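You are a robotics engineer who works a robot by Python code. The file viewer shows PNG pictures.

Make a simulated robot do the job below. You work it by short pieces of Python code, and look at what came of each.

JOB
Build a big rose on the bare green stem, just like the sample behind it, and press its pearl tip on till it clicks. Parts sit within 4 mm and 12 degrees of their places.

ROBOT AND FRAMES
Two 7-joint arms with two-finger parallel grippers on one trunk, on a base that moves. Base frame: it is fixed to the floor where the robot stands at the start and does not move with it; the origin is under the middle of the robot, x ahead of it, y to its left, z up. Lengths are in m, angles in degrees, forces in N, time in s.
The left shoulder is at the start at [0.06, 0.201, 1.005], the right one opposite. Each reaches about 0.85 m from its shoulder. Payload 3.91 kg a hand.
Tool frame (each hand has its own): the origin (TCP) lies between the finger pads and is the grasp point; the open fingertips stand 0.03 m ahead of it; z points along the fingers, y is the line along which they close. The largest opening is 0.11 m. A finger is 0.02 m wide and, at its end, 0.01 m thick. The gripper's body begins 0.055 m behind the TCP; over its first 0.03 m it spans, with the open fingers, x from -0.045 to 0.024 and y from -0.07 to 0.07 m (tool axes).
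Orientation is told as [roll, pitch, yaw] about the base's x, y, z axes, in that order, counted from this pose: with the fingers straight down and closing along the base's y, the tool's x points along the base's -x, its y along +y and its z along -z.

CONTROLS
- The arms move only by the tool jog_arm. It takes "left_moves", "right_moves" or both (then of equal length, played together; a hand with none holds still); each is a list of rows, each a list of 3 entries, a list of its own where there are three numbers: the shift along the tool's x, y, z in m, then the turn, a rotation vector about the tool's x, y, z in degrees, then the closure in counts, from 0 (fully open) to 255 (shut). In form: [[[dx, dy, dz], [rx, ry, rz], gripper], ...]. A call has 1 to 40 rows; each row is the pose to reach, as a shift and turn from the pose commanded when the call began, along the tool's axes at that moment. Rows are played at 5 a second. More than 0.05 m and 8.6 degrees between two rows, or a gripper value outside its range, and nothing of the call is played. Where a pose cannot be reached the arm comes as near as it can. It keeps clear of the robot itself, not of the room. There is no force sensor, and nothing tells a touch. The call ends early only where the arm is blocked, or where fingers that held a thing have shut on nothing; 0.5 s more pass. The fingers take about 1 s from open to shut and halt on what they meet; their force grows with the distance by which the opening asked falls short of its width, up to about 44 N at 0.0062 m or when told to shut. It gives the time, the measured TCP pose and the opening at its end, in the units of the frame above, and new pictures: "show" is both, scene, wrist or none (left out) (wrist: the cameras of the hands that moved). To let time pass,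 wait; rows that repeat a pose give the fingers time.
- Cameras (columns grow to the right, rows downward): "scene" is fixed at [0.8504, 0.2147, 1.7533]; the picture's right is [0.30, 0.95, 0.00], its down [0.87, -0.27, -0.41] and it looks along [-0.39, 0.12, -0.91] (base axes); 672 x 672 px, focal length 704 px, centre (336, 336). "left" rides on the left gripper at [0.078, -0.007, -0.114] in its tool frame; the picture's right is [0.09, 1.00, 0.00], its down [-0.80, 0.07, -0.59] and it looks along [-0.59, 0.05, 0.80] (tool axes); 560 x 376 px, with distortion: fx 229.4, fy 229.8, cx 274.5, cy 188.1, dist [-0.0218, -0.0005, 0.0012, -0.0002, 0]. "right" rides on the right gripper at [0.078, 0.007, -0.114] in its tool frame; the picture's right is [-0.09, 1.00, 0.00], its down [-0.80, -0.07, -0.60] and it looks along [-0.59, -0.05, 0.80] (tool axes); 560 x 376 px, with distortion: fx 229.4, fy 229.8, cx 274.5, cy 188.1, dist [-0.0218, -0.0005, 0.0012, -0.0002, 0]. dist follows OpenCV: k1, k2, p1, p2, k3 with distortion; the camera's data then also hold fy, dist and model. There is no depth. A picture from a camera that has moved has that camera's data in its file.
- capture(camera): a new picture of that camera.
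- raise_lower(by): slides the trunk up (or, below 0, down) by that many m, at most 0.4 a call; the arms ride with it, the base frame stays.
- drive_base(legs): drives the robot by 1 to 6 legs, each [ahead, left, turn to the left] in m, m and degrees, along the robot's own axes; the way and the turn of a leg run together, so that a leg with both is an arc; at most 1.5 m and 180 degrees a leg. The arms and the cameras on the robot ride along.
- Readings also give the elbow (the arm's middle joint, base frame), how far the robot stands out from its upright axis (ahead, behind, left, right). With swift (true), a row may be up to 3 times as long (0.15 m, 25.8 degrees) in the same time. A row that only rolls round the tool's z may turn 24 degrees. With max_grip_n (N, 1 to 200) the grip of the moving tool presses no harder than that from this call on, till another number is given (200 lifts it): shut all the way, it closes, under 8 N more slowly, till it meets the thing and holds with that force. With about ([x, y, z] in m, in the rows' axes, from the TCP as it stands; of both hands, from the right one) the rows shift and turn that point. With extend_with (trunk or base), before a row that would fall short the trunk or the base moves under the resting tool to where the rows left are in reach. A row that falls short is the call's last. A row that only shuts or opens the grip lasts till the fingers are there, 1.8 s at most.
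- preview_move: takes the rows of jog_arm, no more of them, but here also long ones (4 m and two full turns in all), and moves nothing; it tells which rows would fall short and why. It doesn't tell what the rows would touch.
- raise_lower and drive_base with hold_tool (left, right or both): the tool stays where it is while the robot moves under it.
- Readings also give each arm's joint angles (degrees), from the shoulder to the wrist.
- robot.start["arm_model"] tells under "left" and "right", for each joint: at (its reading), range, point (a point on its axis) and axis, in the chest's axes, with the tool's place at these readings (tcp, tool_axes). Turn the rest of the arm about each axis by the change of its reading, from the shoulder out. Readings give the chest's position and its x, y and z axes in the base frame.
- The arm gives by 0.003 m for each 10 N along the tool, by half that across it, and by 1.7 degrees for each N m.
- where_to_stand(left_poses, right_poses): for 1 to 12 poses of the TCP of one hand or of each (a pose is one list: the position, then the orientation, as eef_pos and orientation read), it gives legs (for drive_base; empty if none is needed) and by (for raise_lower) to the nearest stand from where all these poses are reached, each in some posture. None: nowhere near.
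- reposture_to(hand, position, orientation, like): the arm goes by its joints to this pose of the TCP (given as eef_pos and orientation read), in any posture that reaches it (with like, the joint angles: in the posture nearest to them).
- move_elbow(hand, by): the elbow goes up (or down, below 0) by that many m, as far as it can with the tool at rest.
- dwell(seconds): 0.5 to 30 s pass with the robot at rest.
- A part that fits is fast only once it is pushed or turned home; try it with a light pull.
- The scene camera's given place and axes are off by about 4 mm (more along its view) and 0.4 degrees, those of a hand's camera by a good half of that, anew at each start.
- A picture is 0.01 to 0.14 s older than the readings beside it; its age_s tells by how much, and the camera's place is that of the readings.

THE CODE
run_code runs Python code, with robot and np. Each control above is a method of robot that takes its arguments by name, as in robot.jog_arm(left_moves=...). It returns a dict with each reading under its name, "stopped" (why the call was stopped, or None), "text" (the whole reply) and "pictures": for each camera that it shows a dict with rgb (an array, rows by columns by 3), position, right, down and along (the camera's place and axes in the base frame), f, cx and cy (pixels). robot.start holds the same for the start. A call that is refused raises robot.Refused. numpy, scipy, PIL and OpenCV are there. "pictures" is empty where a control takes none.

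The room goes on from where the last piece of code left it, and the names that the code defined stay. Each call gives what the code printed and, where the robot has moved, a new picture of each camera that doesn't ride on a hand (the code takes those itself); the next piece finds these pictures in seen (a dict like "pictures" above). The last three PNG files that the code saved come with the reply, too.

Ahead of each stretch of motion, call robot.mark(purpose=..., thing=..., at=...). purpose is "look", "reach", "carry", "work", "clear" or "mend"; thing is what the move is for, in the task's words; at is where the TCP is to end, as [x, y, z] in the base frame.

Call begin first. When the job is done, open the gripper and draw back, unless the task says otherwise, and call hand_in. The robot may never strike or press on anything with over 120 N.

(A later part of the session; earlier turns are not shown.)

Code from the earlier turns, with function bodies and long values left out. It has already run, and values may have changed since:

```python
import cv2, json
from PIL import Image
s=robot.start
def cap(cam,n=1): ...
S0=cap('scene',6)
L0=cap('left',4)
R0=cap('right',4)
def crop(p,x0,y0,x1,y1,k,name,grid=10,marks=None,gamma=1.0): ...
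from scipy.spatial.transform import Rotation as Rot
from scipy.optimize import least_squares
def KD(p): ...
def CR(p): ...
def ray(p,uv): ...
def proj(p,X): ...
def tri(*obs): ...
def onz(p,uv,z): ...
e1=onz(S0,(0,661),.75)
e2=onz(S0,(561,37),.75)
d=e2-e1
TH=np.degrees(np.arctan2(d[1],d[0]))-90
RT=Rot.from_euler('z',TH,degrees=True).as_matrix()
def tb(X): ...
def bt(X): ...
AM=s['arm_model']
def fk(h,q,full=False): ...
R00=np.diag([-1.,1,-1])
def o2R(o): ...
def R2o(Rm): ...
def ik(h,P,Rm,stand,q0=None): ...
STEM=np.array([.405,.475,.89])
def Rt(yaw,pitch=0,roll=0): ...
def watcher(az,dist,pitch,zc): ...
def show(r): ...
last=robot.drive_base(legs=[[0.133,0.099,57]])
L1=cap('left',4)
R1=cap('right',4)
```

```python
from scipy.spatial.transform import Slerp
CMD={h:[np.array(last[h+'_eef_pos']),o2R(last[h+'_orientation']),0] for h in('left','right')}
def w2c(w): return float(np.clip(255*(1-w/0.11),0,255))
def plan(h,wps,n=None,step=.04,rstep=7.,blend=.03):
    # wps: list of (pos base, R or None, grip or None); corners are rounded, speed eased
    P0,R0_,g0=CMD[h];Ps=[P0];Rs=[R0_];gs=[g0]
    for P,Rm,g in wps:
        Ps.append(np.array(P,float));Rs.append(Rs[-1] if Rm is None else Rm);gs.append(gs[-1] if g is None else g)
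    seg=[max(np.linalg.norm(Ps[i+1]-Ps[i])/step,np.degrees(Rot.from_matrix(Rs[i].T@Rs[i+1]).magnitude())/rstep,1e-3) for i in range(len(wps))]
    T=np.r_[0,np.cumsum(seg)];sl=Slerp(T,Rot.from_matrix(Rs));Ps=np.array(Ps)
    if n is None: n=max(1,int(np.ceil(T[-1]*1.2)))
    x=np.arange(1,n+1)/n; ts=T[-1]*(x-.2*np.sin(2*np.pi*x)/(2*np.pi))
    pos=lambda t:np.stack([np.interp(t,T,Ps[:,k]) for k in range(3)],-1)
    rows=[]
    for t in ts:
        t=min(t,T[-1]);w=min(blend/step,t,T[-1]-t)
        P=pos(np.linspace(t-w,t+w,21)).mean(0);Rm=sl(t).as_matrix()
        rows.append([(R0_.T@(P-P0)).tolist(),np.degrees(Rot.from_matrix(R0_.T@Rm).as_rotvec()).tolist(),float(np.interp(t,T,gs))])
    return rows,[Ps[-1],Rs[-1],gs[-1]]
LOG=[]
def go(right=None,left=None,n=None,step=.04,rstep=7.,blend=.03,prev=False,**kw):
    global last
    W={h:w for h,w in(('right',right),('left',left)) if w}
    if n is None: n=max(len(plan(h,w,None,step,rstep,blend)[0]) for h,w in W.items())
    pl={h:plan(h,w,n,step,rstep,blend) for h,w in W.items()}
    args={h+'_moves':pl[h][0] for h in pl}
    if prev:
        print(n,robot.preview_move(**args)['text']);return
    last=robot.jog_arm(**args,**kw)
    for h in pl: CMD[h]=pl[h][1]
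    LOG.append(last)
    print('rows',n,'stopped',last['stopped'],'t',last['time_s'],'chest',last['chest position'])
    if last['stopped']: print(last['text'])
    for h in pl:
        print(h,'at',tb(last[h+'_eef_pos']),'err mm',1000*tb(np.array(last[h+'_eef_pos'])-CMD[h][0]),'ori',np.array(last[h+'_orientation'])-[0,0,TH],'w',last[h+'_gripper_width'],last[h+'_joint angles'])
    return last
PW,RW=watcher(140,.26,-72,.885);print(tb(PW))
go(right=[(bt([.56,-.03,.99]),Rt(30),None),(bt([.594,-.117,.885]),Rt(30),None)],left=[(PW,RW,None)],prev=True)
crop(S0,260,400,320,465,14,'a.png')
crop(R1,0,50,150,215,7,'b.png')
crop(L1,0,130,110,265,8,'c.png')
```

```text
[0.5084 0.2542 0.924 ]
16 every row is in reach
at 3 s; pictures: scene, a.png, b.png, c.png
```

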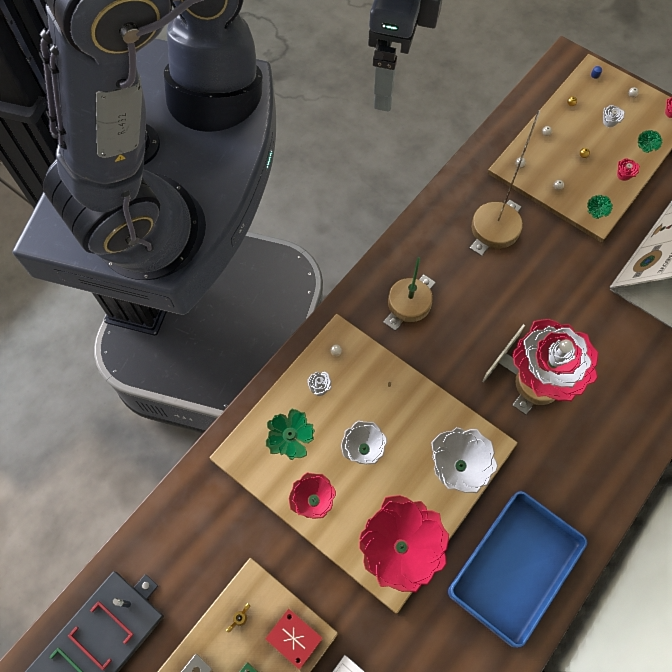

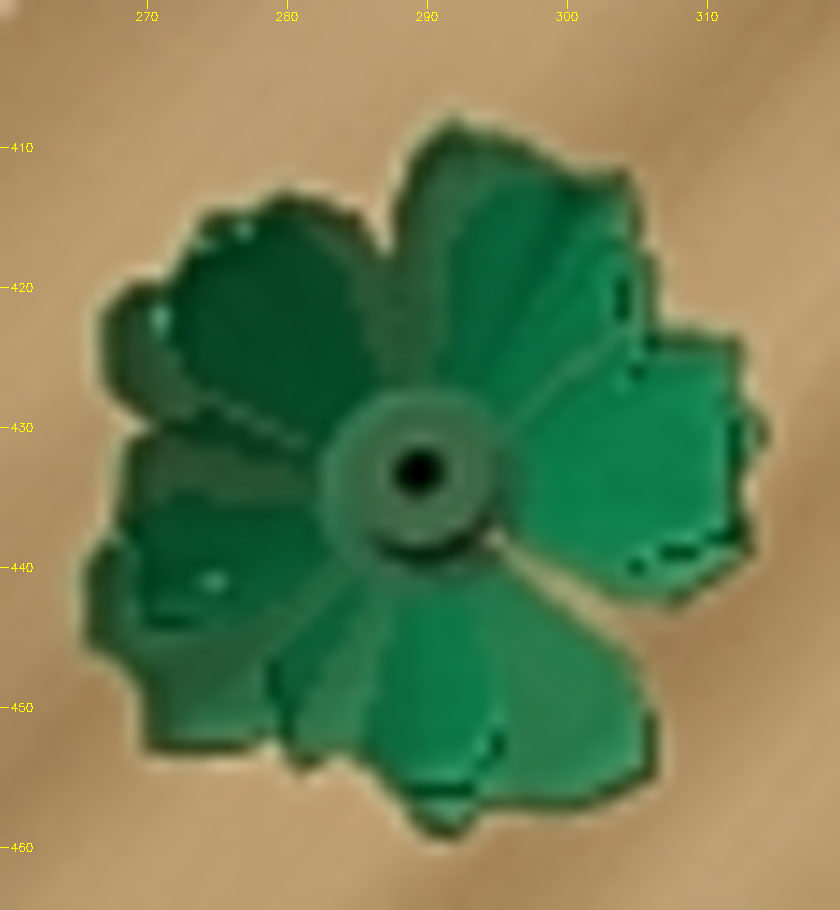

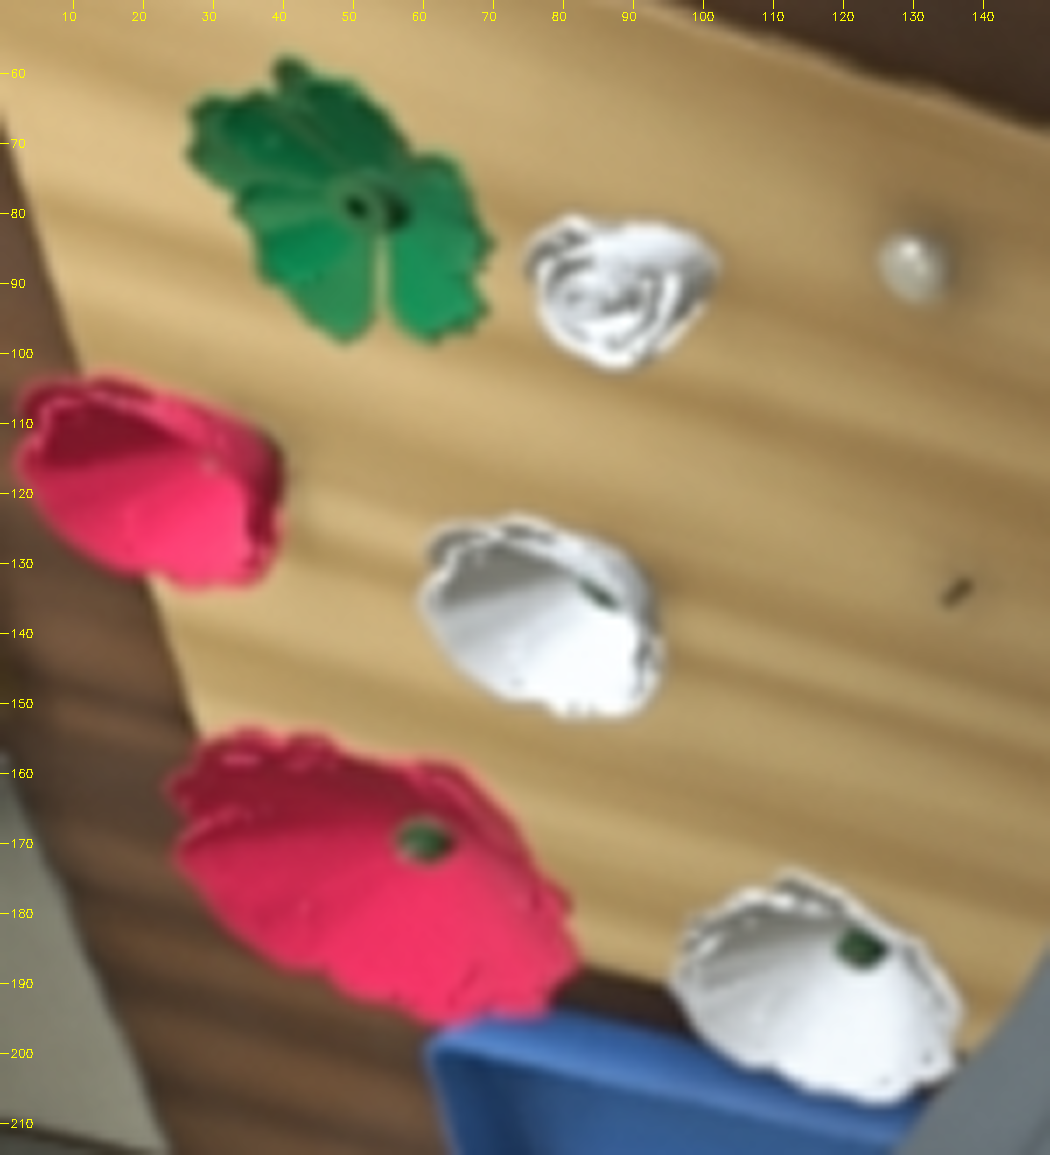

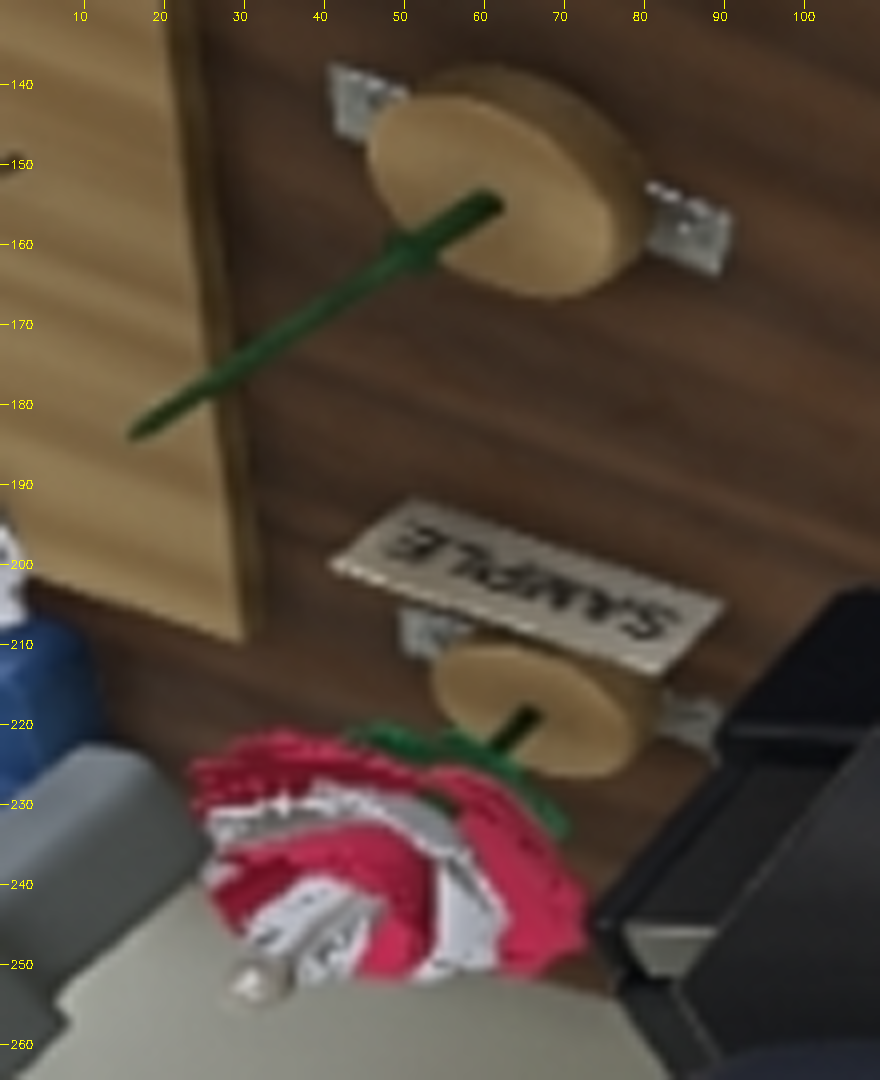

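```python
P=bt([.594,-.117,.86])
robot.mark(purpose='reach',thing='green calyx',at=P.tolist())
go(right=[(bt([.57,-.06,.98]),Rt(30),40),(P,Rt(30),60)],left=[(PW,RW,None)])
S2=cap('scene',2);L2=cap('left',6);R2=cap('right',6)
crop(R2,0,0,560,260,2.5,'r.png',grid=50);crop(L2,0,0,560,260,2.5,'l.png',grid=50)
```

```text
rows 16 stopped None t 7.3 chest [0.0668, 0.1472, 1.0055]
right at [ 0.5927 -0.1186  0.8616] err mm [-1.3312 -1.6262  1.6   ] ori [-0.1     0.     29.8559] w 0.0841 [-3.2, 15.6, -33.5, 119.6, -14.7, 38.3, -24.0]
left at [0.5067 0.2516 0.9239] err mm [-1.6784 -2.5946 -0.0545] ori [ -0.4    -72.2    -39.5441] w 0.1098 [-25.5, 36.9, -25.6, 133.0, 115.8, 60.9, -168.7]
at 7 s; pictures: scene, r.png, l.png
```

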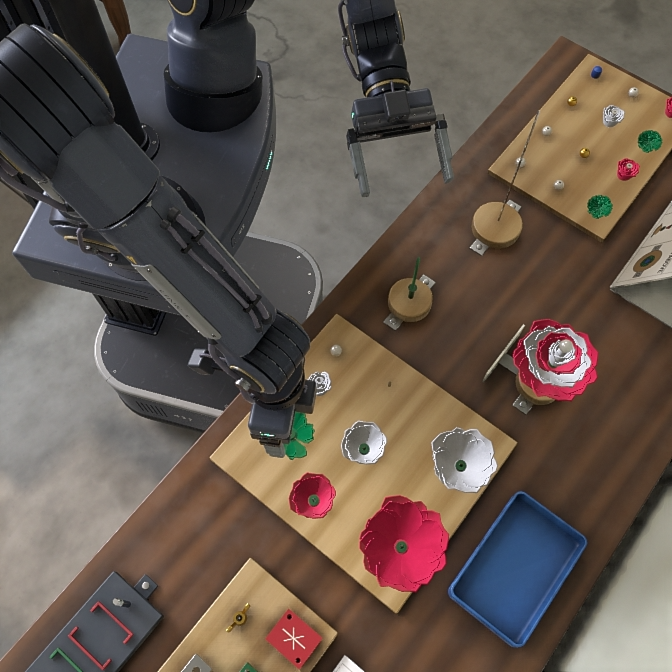

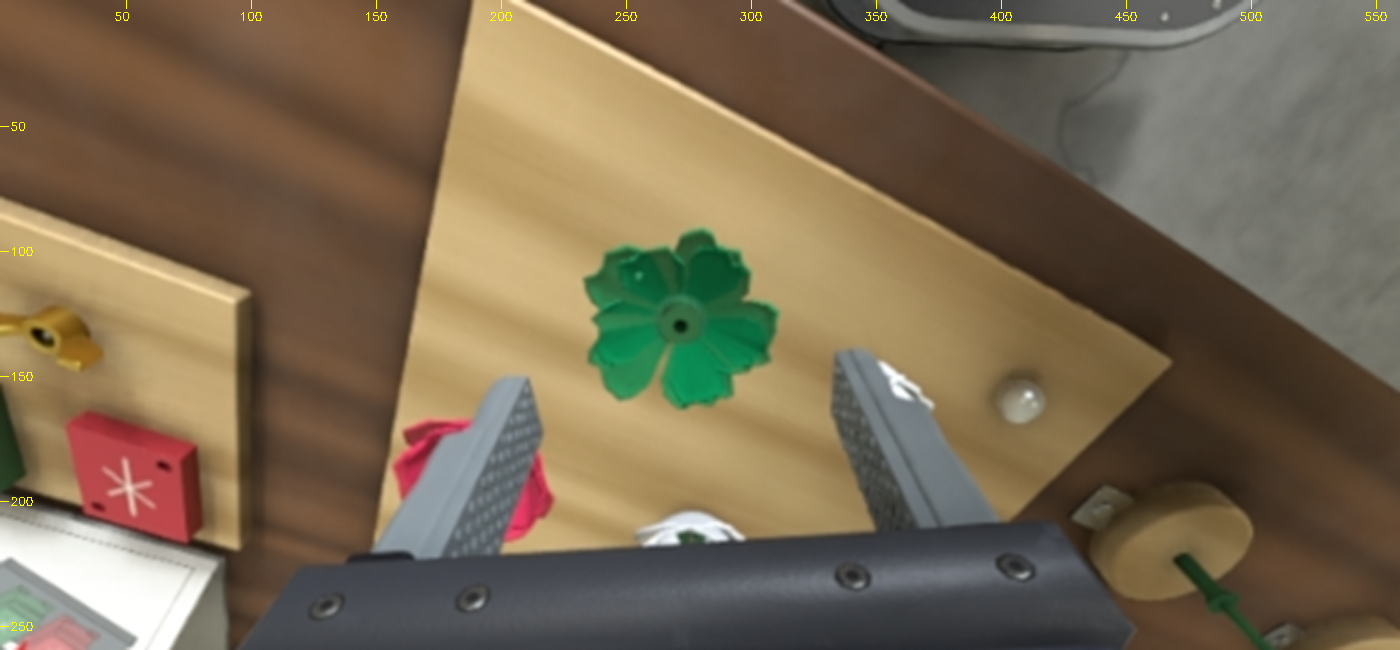

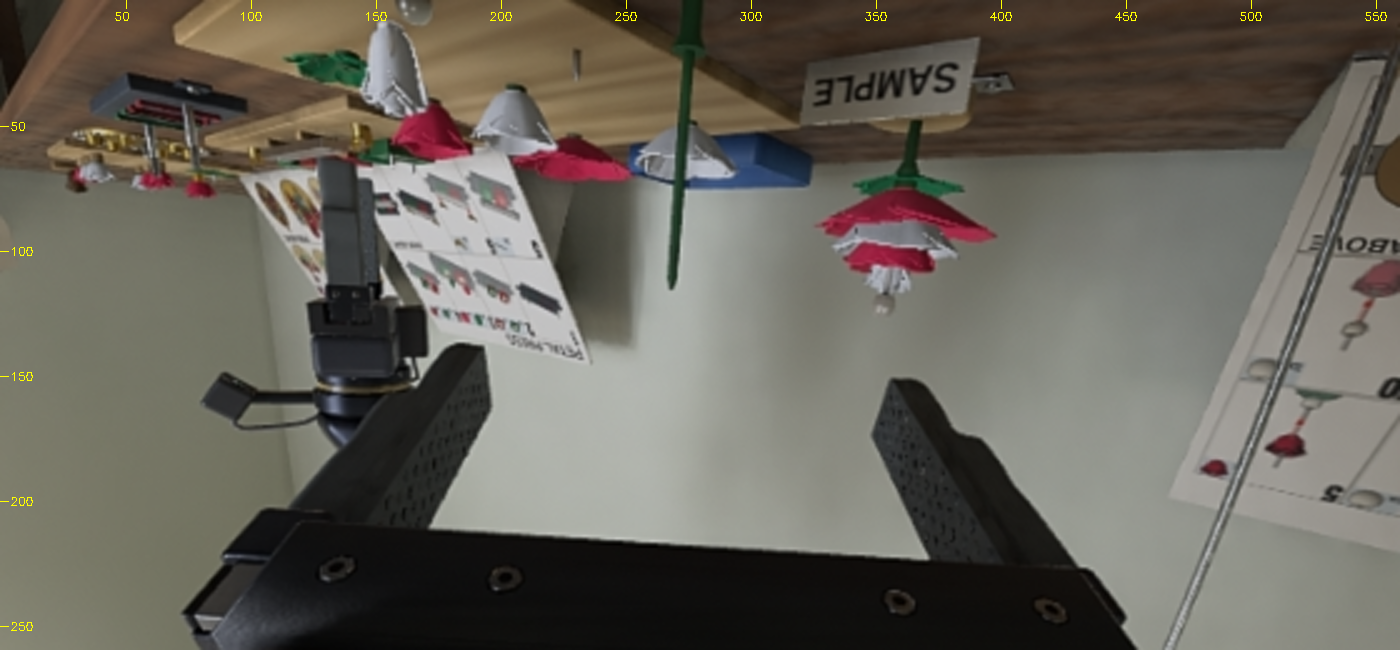

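```python
def rect(p,C,ex,ey,xr,yr,k=8,name=None,gamma=1.,grid=10,lines=False,raw=False):
    # plane C + a*ex + b*ey (mm), b upward in the picture
    a=np.arange(xr[0],xr[1],1/k)+.5/k;b=np.arange(yr[1],yr[0],-1/k)-.5/k
    A,B=np.meshgrid(a,b);X=np.array(C)+(A[...,None]*ex+B[...,None]*ey)/1000
    c=(X-p['position'])@CR(p);K,D=KD(p);x=c[...,0]/c[...,2];y=c[...,1]/c[...,2];r2=x*x+y*y
    f=1+D[0]*r2+D[1]*r2*r2
    xd=x*f+2*D[2]*x*y+D[3]*(r2+2*x*x);yd=y*f+D[2]*(r2+2*y*y)+2*D[3]*x*y
    src=p['rgb'] if gamma==1 else (255*(p['rgb']/255.)**gamma).astype(np.uint8)
    im=cv2.remap(src,(K[0,0]*xd+K[0,2]).astype(np.float32),(K[1,1]*yd+K[1,2]).astype(np.float32),cv2.INTER_CUBIC)
    if raw: return im,a,b
    ov=im.copy()
    for v in range(int(np.ceil(xr[0]/grid))*grid,int(xr[1])+1,grid):
        Xp=int((v-xr[0])*k);cv2.line(ov,(Xp,0),(Xp,im.shape[0] if lines else 8),(0,255,255),1)
    for v in range(int(np.ceil(yr[0]/grid))*grid,int(yr[1])+1,grid):
        Yp=int((yr[1]-v)*k);cv2.line(ov,(0,Yp),(im.shape[1] if lines else 8,Yp),(0,255,255),1)
    im=cv2.addWeighted(im,.7,ov,.3,0)
    for v in range(int(np.ceil(xr[0]/grid))*grid,int(xr[1])+1,grid): cv2.putText(im,str(v),(int((v-xr[0])*k)-10,20),0,.4,(255,255,0),1)
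    for v in range(int(np.ceil(yr[0]/grid))*grid,int(yr[1])+1,grid): cv2.putText(im,str(v),(10,int((yr[1]-v)*k)+4),0,.4,(255,255,0),1)
    if name: Image.fromarray(im).save(name)
    return im
EZ=np.array([0,0,1.])
def side(p,C,xr,zr,k=8,name=None,**kw):
    C=np.array([C[0],C[1],0.]);d=C-p['position'];d[2]=0;d/=np.linalg.norm(d)
    return rect(p,C,np.cross(d,EZ),EZ,xr,zr,k,name,**kw)
def top(p,C,r,k=8,name=None,**kw):
    # picture right = -v, up = +u (as seen standing at the table)
    return rect(p,C,bt([0,-1,0]),bt([1,0,0]),(-r,r),(-r,r),k,name,**kw)
def save(name,*ims):
    H=max(i.shape[0] for i in ims);Image.fromarray(np.hstack([np.pad(i,((0,H-i.shape[0]),(0,4),(0,0))) for i in ims])).save(name)
POS=dict(calyx=bt([.5945,-.1165,.76]),sred=bt([.682,-.169,.76]),swhite=bt([.692,-.068,.76]),white=bt([.8146,-.0014,.76]),red=bt([.8147,-.144,.76]),bud=np.array([.5084,.2963,.76]),pearl=np.array([.4566,.3368,.76]),sample=np.array([.594,.616,.77]))
save('a.png',side(L2,STEM,(-20,20),(780,910),7,lines=True,gamma=.7),side(L2,POS['sample'],(-75,75),(780,910),7,lines=True,gamma=.7))
save('b.png',side(L2,POS['calyx'],(-45,45),(745,820),6,lines=True,gamma=.7),side(L2,POS['red'],(-70,70),(745,820),6,lines=True,gamma=.7))
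save('c.png',top(R2,POS['calyx']+[0,0,.012],45,8,gamma=.7),top(S0,POS['calyx']+[0,0,.012],45,8,gamma=.7))
```

```text
at 7 s; pictures: a.png, b.png, c.png
```

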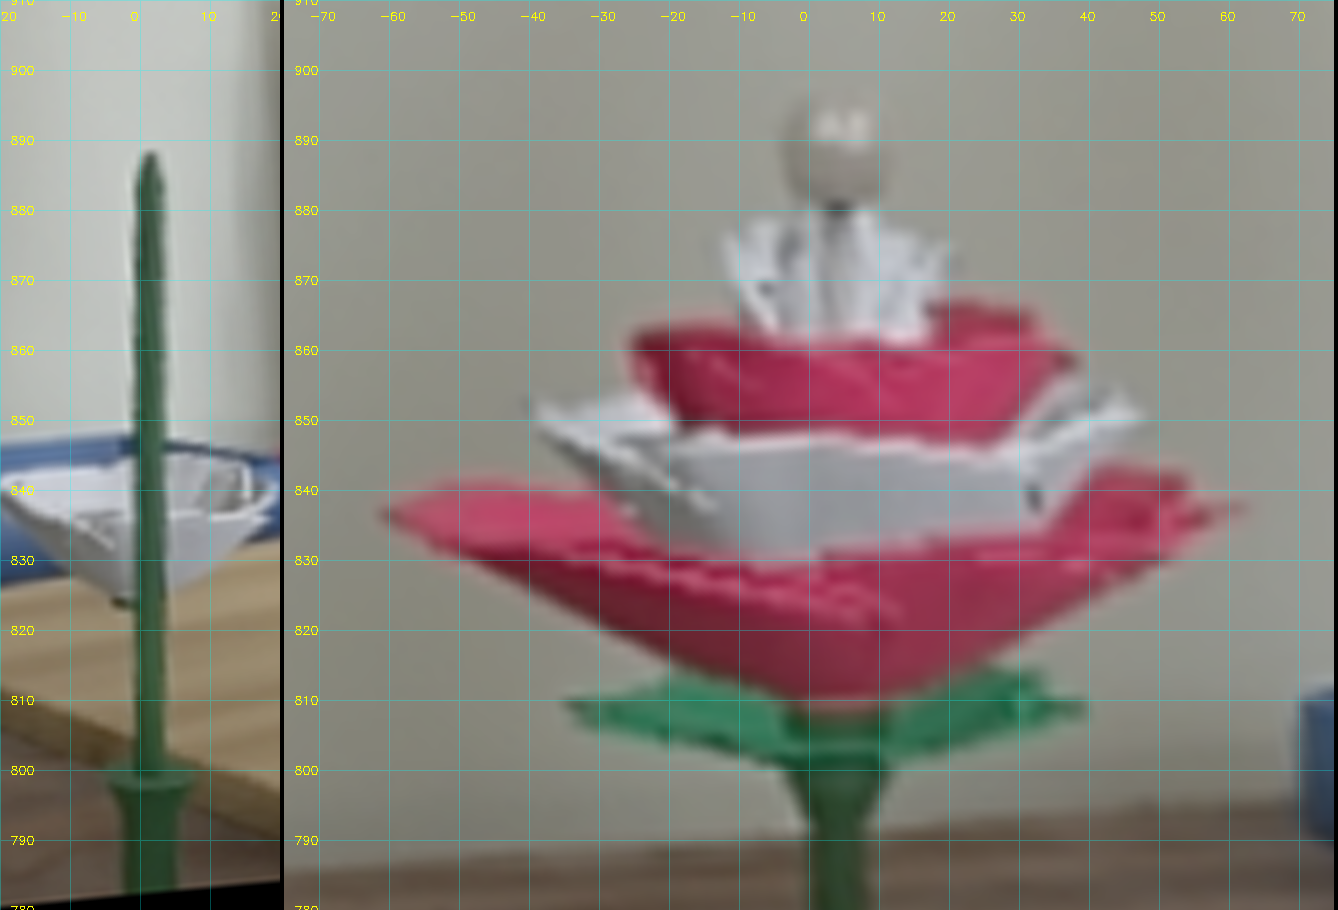

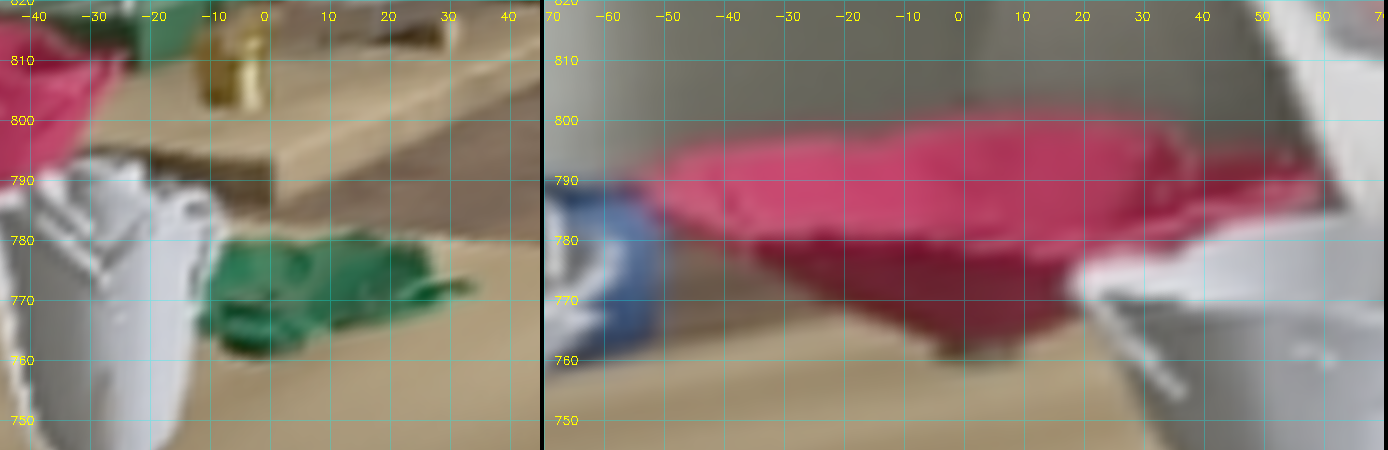

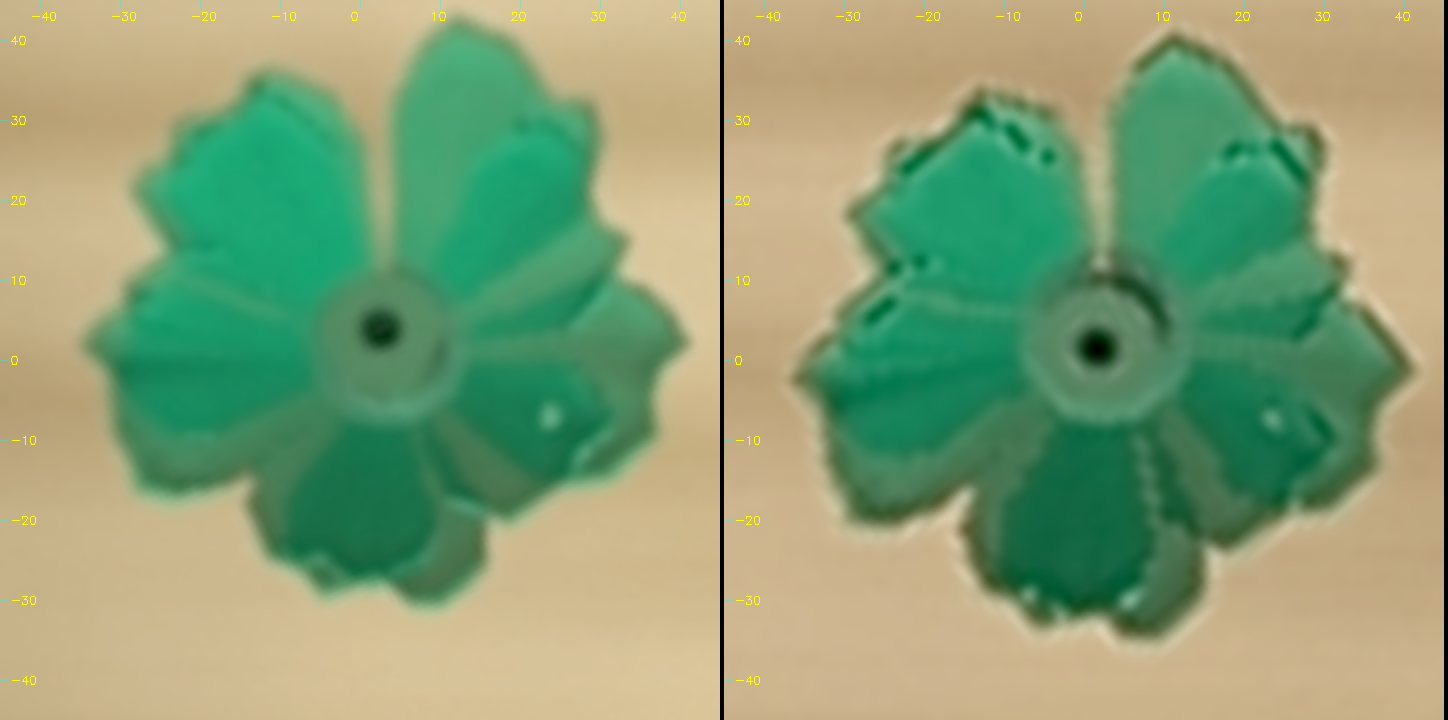

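```python
crop(L2,60,0,330,125,5.5,'a.png',gamma=.7)
crop(R2,380,120,560,330,5.5,'b.png',gamma=.8)
crop(R2,170,115,380,215,7,'c.png')
```

```text
at 7 s; pictures: a.png, b.png, c.png
```

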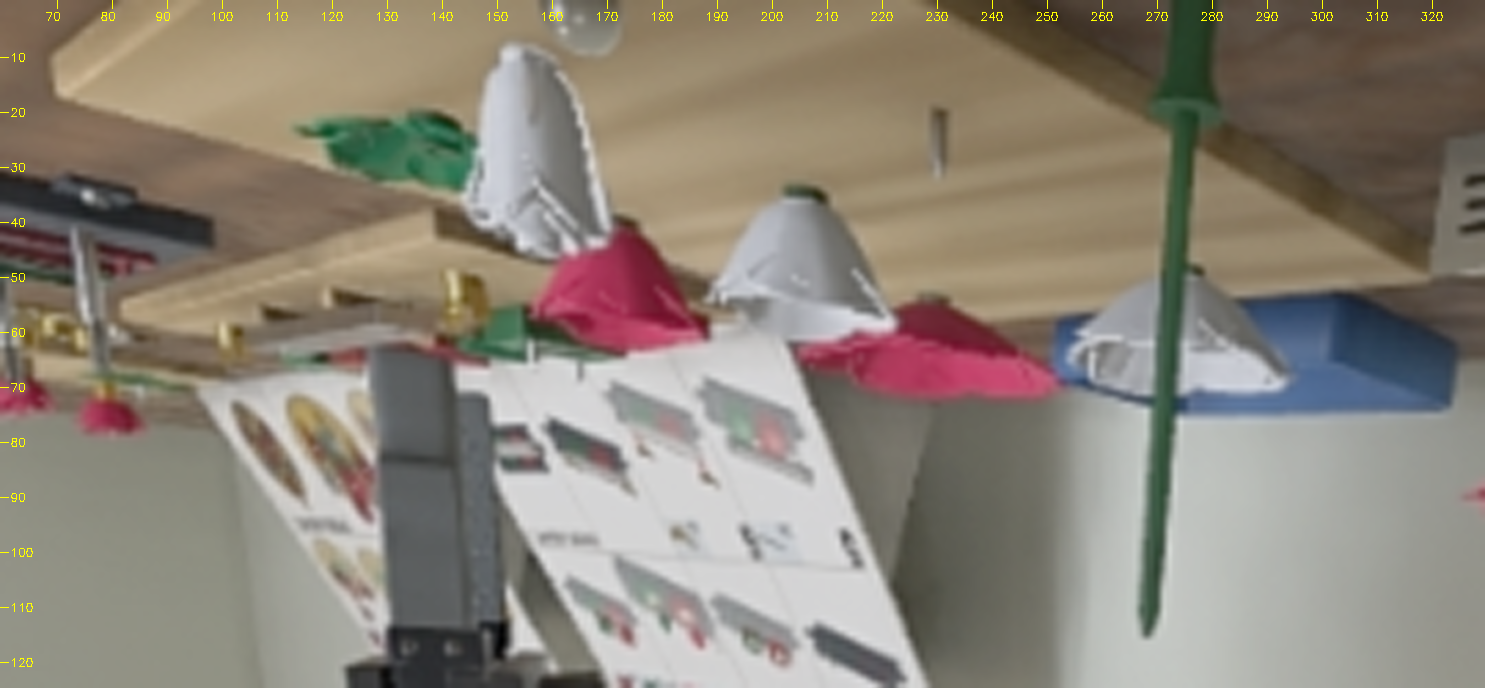

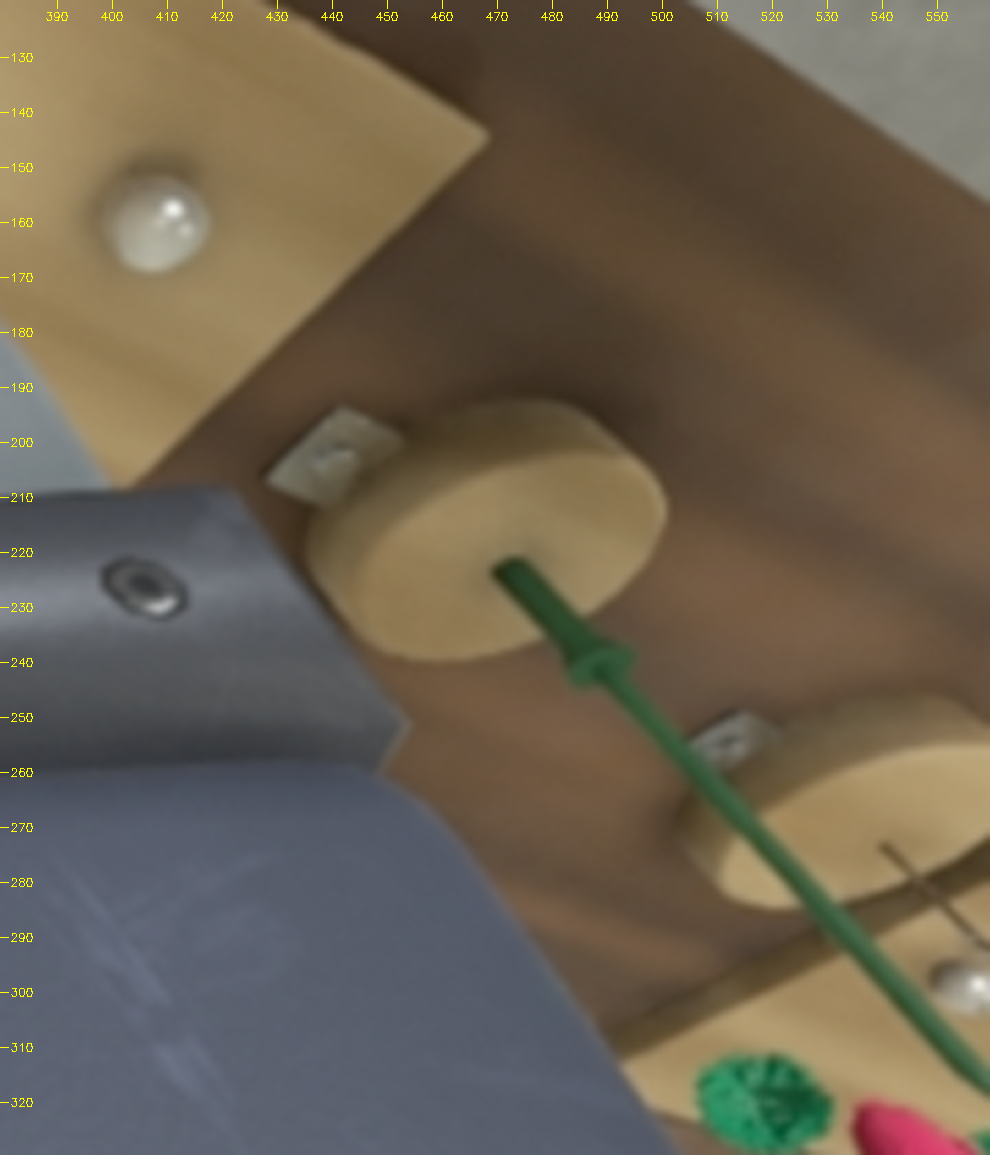

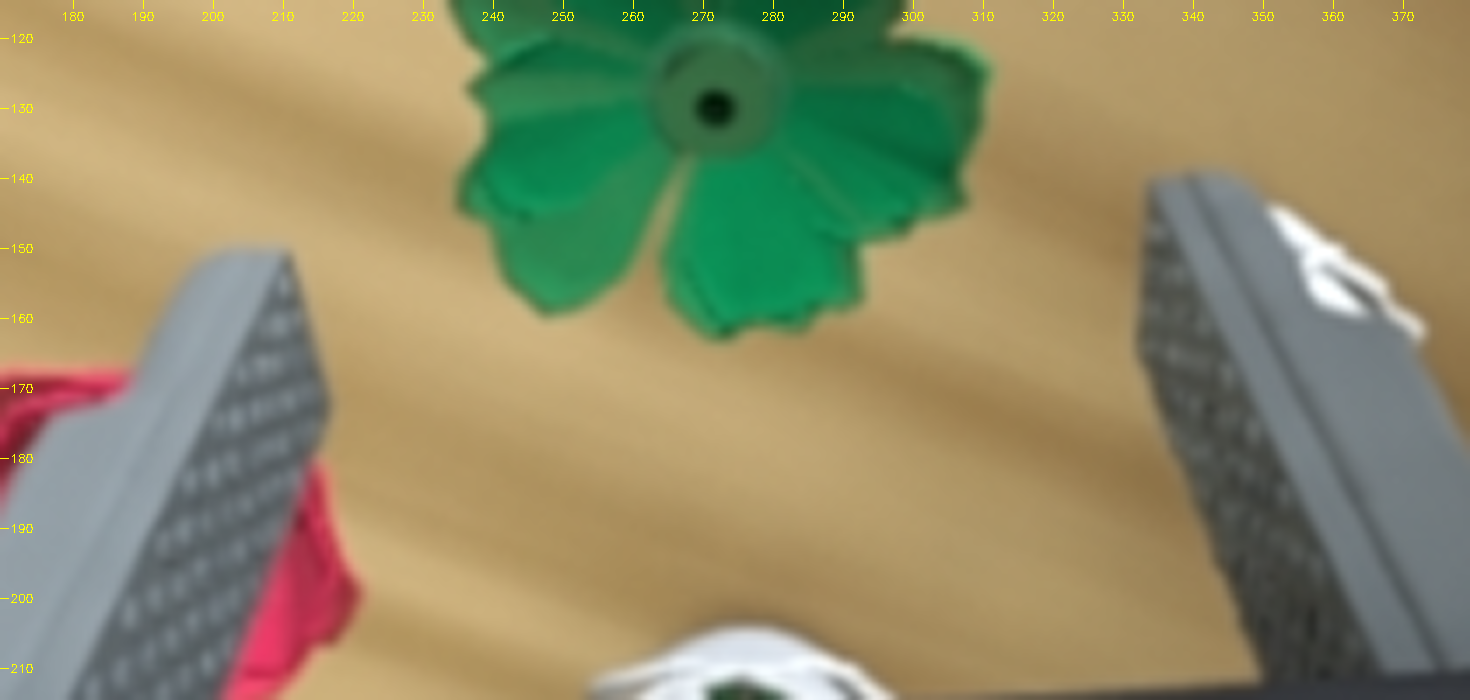

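```python
crop(R1,110,55,400,215,5,'a.png')
save('b.png',side(L2,POS['bud'],(-25,25),(745,820),7,lines=True,gamma=.8),side(L2,POS['swhite'],(-40,40),(745,820),7,lines=True,gamma=.8),side(L2,POS['sred'],(-40,40),(745,820),7,lines=True,gamma=.8))
save('c.png',side(L2,POS['white'],(-55,55),(745,820),7,lines=True,gamma=.8),side(L2,POS['pearl'],(-25,25),(745,820),7,lines=True,gamma=.8),side(L2,[.5312,.397],(-25,25),(745,820),7,lines=True,gamma=.8))
```

```text
at 7 s; pictures: a.png, b.png, c.png
```

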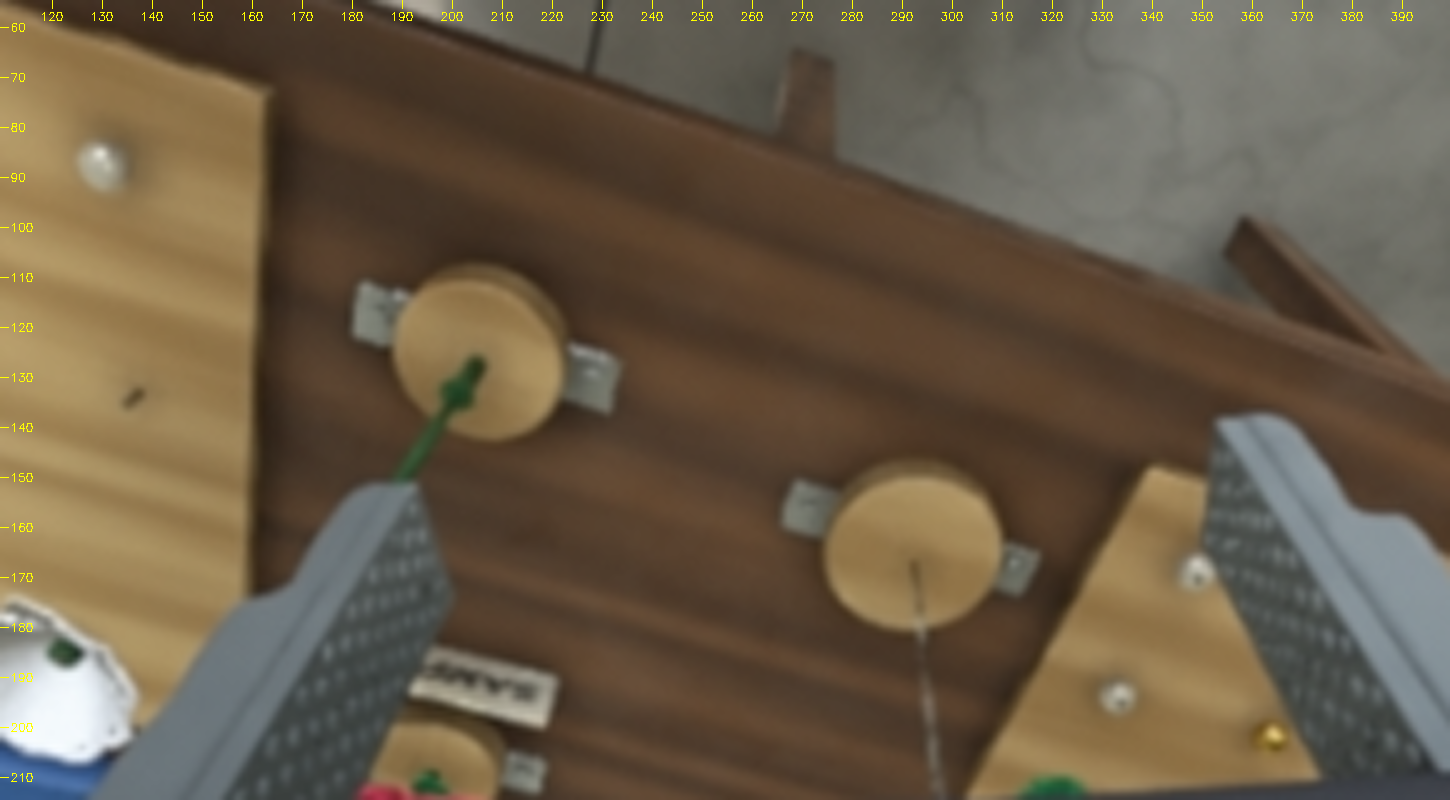

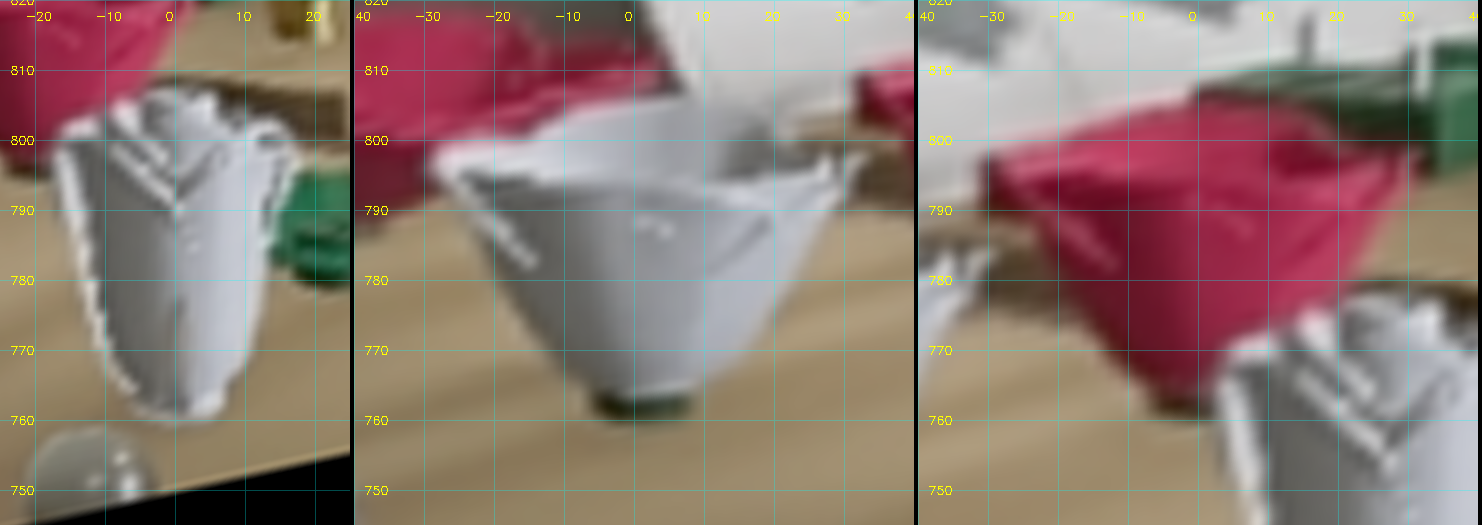

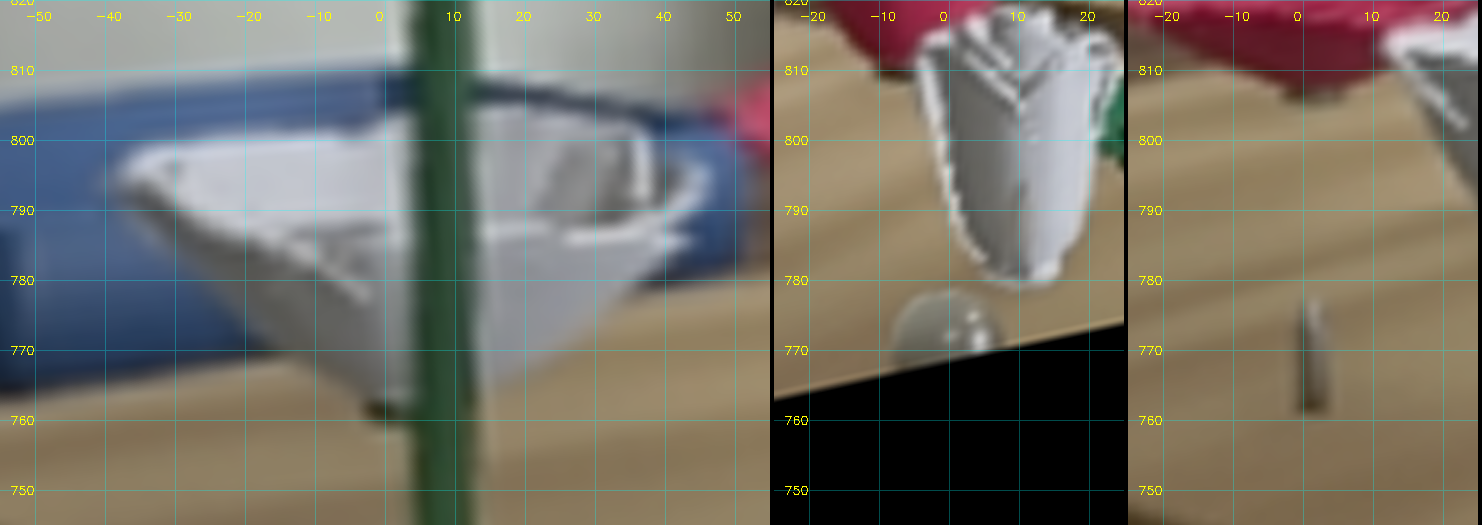

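```python
def mount(p,r,h):
    Rm=o2R(r[h+'_orientation']);return Rm.T@(p['position']-np.array(r[h+'_eef_pos'])),Rm.T@CR(p)
print(mount(R2,last,'right'),mount(R0,s,'right'),mount(L2,last,'left'),mount(L0,s,'left'))
MT={'right':mount(R0,s,'right'),'left':mount(L0,s,'left')}
for h,(a,b) in (('right',(mount(R2,last,'right'),mount(R0,s,'right'))),('left',(mount(L2,last,'left'),mount(L0,s,'left')))):
    MT[h]=((a[0]+b[0])/2,Rot.from_matrix([a[1],b[1]]).mean().as_matrix())
V={'S':(S0,'scene'),'L0':(L0,'left'),'R0':(R0,'right'),'L1':(L1,'left'),'R1':(R1,'right'),'L2':(L2,'left'),'R2':(R2,'right')}
OBS={'pearl':{'S':(335.5,349.7),'L0':(251,167.8),'R0':(433,108.3),'R1':(130,87.7),'R2':(408,160.1)},
'cFL':{'S':(336.3,314),'L0':(260.8,143),'R0':(452.5,71.8),'R1':(163.3,74),'R2':(469,144.2)},
'cFR':{'S':(209.3,457.5),'L2':(69.7,17.3)},
'cBL':{'S':(517,442.5),'R0':(488.8,186.3),'L1':(30,209.7)},
'sbase':{'S':(410.3,296.5),'L0':(311.8,153),'R0':(518.3,74.3),'L1':(60.5,154.8),'R1':(204.8,127.5),'R2':(472.3,223)},
'collar':{'S':(412,287.2),'L0':(313.5,159.3),'R0':(533,78.5),'L1':(50.6,161.1),'R1':(200.8,133.5),'R2':(488.7,240.8),'L2':(275.4,20)},
'tip':{'S':(418,256.8),'L0':(320,182.8),'L1':(15.7,184.3),'L2':(268.1,115.3)},
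'pegt':{'S':(389.2,382),'L0':(273.5,195.5),'R0':(452.5,142.8),'R1':(134.5,135.9),'L2':(230.4,32)},
'pegb':{'S':(388.8,385.3),'L0':(273.5,191.9),'R0':(448.3,139.5),'R1':(137.6,133),'L2':(230.3,19.7)},
'calyx':{'S':(289.3,433.1),'R1':(51,79.2),'R2':(271.8,130.1)},
'tabA':{'S':(382.3,321),'R2':(442,193.3),'L1':(40.7,137.2),'R1':(181.7,110.5),'L0':(288,154.5)},
'tabB':{'S':(395,329.7),'R2':(427.7,207),'R0':(482,96.3),'L0':(293,163.5),'R1':(180,121.5),'L1':(41.3,146.3)},
'wire':{'R2':(540,273.4),'R1':(292.3,166.5)},
}
FING=[((.01,-.04205,.03),(210.7,150.3)),((-.01,-.04205,.03),(216.7,173)),((.01,.04205,.03),(333.5,140.7)),((-.01,.04205,.03),(331.8,164)),
((.01,-.0551,.03),(192.8,151.3)),((-.01,-.0551,.03),(200.5,174)),((.01,.0551,.03),(353,139)),((-.01,.0551,.03),(350,163))]
def withpose(p,pos,Rm):
    q=dict(p);q['position']=pos;q['right'],q['down'],q['along']=Rm.T;return q
def corr(p,m,v=np.zeros(6)):
    Rm=CR(p);return withpose(p,p['position']+Rm@m[:3]+v[:3],Rot.from_rotvec(v[3:]).as_matrix()@Rm@Rot.from_rotvec(m[3:]).as_matrix())
TC0=withpose(R2,*MT['right'])
for X,uv in FING: print(proj(TC0,X)-uv)
def BA(useF=True,sp=.0008,sr=.12):
    global ME,PT,CV,TC
    vs=list(V);ps=list(OBS);cams=['scene','left','right']
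    x0=np.r_[np.zeros(18+6*len(vs)),np.concatenate([tri(*[(V[k][0],uv) for k,uv in OBS[n].items()])[0] for n in ps])]
    def un(x):
        M={c:x[6*i:6*i+6] for i,c in enumerate(cams)};N={k:x[18+6*i:24+6*i] for i,k in enumerate(vs)}
        X=dict(zip(ps,x[18+6*len(vs):].reshape(-1,3)));return M,N,X
    def f(x):
        M,N,X=un(x);r=[]
        for k in vs:
            ns=[n for n in ps if k in OBS[n]]
            if ns: r.append((np.atleast_2d(proj(corr(V[k][0],M[V[k][1]],N[k]),[X[n] for n in ns]))-[OBS[n][k] for n in ns]).ravel()/.3)
            r.append(N[k]/np.r_[[sp]*3,[np.radians(sr)]*3])
        for c in cams: r.append(M[c]/np.r_[[.003]*3,[np.radians(.3)]*3]/(1 if c=='scene' else .6))
        if useF: r.append((proj(corr(TC0,M['right']),[a for a,b in FING])-[b for a,b in FING]).ravel()/.8)
        r.append((X['tip']-X['collar'])[:2]/.0002);r.append((X['sbase']-X['collar'])[:2]/.0002);r.append((X['pegt']-X['pegb'])[:2]/.0002)
        r.append(np.array([X[n][2]-X['cFL'][2] for n in('cFR','cBL','pegb')])/.0003)
        return np.concatenate(r)
    r=least_squares(f,x0,loss='soft_l1',f_scale=2,x_scale=.001)
    ME,N,PT=un(r.x);CV={k:corr(V[k][0],ME[V[k][1]],N[k]) for k in vs};TC=corr(TC0,ME['right'])
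    for c in cams: print(c,ME[c][:3]*1000,np.degrees(ME[c][3:]))
    for k in vs: print(k,tb(N[k][:3])*1000,np.degrees(N[k][3:]))
    for n in ps: print(n,tb(PT[n]),{k:np.round(proj(CV[k],PT[n])-uv,1).tolist() for k,uv in OBS[n].items()})
BA()
```

```text
(array([ 0.0783,  0.0069, -0.1142]), array([[-0.0868, -0.801 , -0.5923],
       [ 0.9962, -0.0694, -0.0522],
       [ 0.0007, -0.5946,  0.804 ]])) (array([ 0.0776,  0.01  , -0.1142]), array([[-0.0875, -0.8003, -0.5932],
       [ 0.9962, -0.0689, -0.054 ],
       [ 0.0024, -0.5956,  0.8033]])) (array([ 0.0786, -0.0062, -0.1128]), array([[ 0.0879, -0.8022, -0.5905],
       [ 0.9961,  0.0699,  0.0533],
       [-0.0015, -0.5929,  0.8053]])) (array([ 0.078 , -0.006 , -0.1145]), array([[ 0.0892, -0.8016, -0.5912],
       [ 0.996 ,  0.0724,  0.0521],
       [ 0.001 , -0.5935,  0.8049]]))
[ 0.209 -2.471]
[ 0.8966 -0.9051]
[-0.3134 -2.6442]
[-0.3327 -0.348 ]
[-0.1738 -1.9466]
[ 0.018  -0.6079]
[-0.3072 -2.4353]
[-0.4001 -0.6594]
scene [ 2.4756  2.5976 11.894 ] [-0.0957 -0.1208 -0.0497]
left [ 0.0307 -0.4659  0.5621] [0.0182 0.0281 0.1439]
right [ 0.5436 -1.2372 -0.2745] [-0.0821 -0.1855 -0.0564]
S [ 0.1278  0.1019 -0.4319] [-0.018  -0.0102  0.015 ]
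L0 [ 0.5652 -0.5205  0.0518] [-0.0205 -0.1236 -0.0807]
R0 [-0.3574  0.0041  0.4641] [-0.004   0.0008  0.0013]
L1 [-0.354  -0.0031 -0.0564] [ 0.0152  0.0265 -0.0081]
R1 [0.1004 0.1409 0.7954] [ 0.0138 -0.0898  0.0205]
L2 [ 0.0031 -0.023  -0.4104] [-0.0193  0.1435  0.0472]
R2 [-0.0331  0.2648 -0.3467] [-0.0091 -0.0107 -0.0489]
pearl [0.5687 0.0219 0.7683] {'S': [-0.3, 0.2], 'L0': [0.0, 0.1], 'R0': [0.1, 0.2], 'R1': [0.3, -0.2], 'R2': [0.1, 0.1]}
cFL [0.5292 0.0741 0.7586] {'S': [0.1, -0.7], 'L0': [0.6, 0.1], 'R0': [-0.1, -0.1], 'R1': [-0.8, -0.3], 'R2': [-0.2, 0.1]}
cFR [ 0.5297 -0.2156  0.7585] {'S': [-0.1, -0.1], 'L2': [0.1, 0.1]}
cBL [0.8587 0.0752 0.7585] {'S': [-0.0, -0.2], 'R0': [-0.2, 0.1], 'L1': [0.0, 0.4]}
sbase [0.603  0.1648 0.7678] {'S': [-0.2, -0.2], 'L0': [-0.1, -0.0], 'R0': [0.2, 0.1], 'L1': [-0.0, -0.0], 'R1': [0.1, 0.0], 'R2': [-0.2, -0.1]}
collar [0.603  0.1648 0.7973] {'S': [-0.0, 0.1], 'L0': [-0.0, 0.1], 'R0': [0.1, -0.5], 'L1': [0.2, -0.0], 'R1': [0.2, -0.1], 'R2': [0.0, 0.0], 'L2': [-0.2, 0.1]}
tip [0.6028 0.1649 0.8867] {'S': [0.1, 0.5], 'L0': [0.0, 0.0], 'L1': [-0.2, -0.1], 'L2': [0.2, 0.1]}
pegt [0.6637 0.0298 0.7744] {'S': [0.3, -0.2], 'L0': [-0.2, -0.0], 'R0': [0.2, 0.2], 'R1': [-0.2, 0.0], 'L2': [-0.2, -0.3]}
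pegb [0.6637 0.0298 0.7588] {'S': [-0.0, 0.1], 'L0': [-0.1, -0.1], 'R0': [-0.1, 0.3], 'R1': [0.3, -0.1], 'L2': [0.2, -0.1]}
calyx [ 0.5983 -0.1191  0.7687] {'S': [0.3, 0.0], 'R1': [-0.2, 0.2], 'R2': [0.1, -0.3]}
tabA [0.5906 0.1112 0.7495] {'S': [-0.1, 0.2], 'R2': [0.2, -0.1], 'L1': [0.3, 0.0], 'R1': [-0.1, -0.0], 'L0': [0.1, 0.6]}
tabB [0.6152 0.1113 0.751 ] {'S': [-0.0, 0.1], 'R2': [0.0, 0.4], 'R0': [-0.3, -0.2], 'L0': [-0.3, -0.4], 'R1': [0.3, 0.5], 'L1': [-0.2, -0.3]}
wire [0.6321 0.3652 0.7696] {'R2': [0.1, -0.2], 'R1': [-0.1, 0.3]}
at 7 s; pictures: none, as the robot has not moved
```

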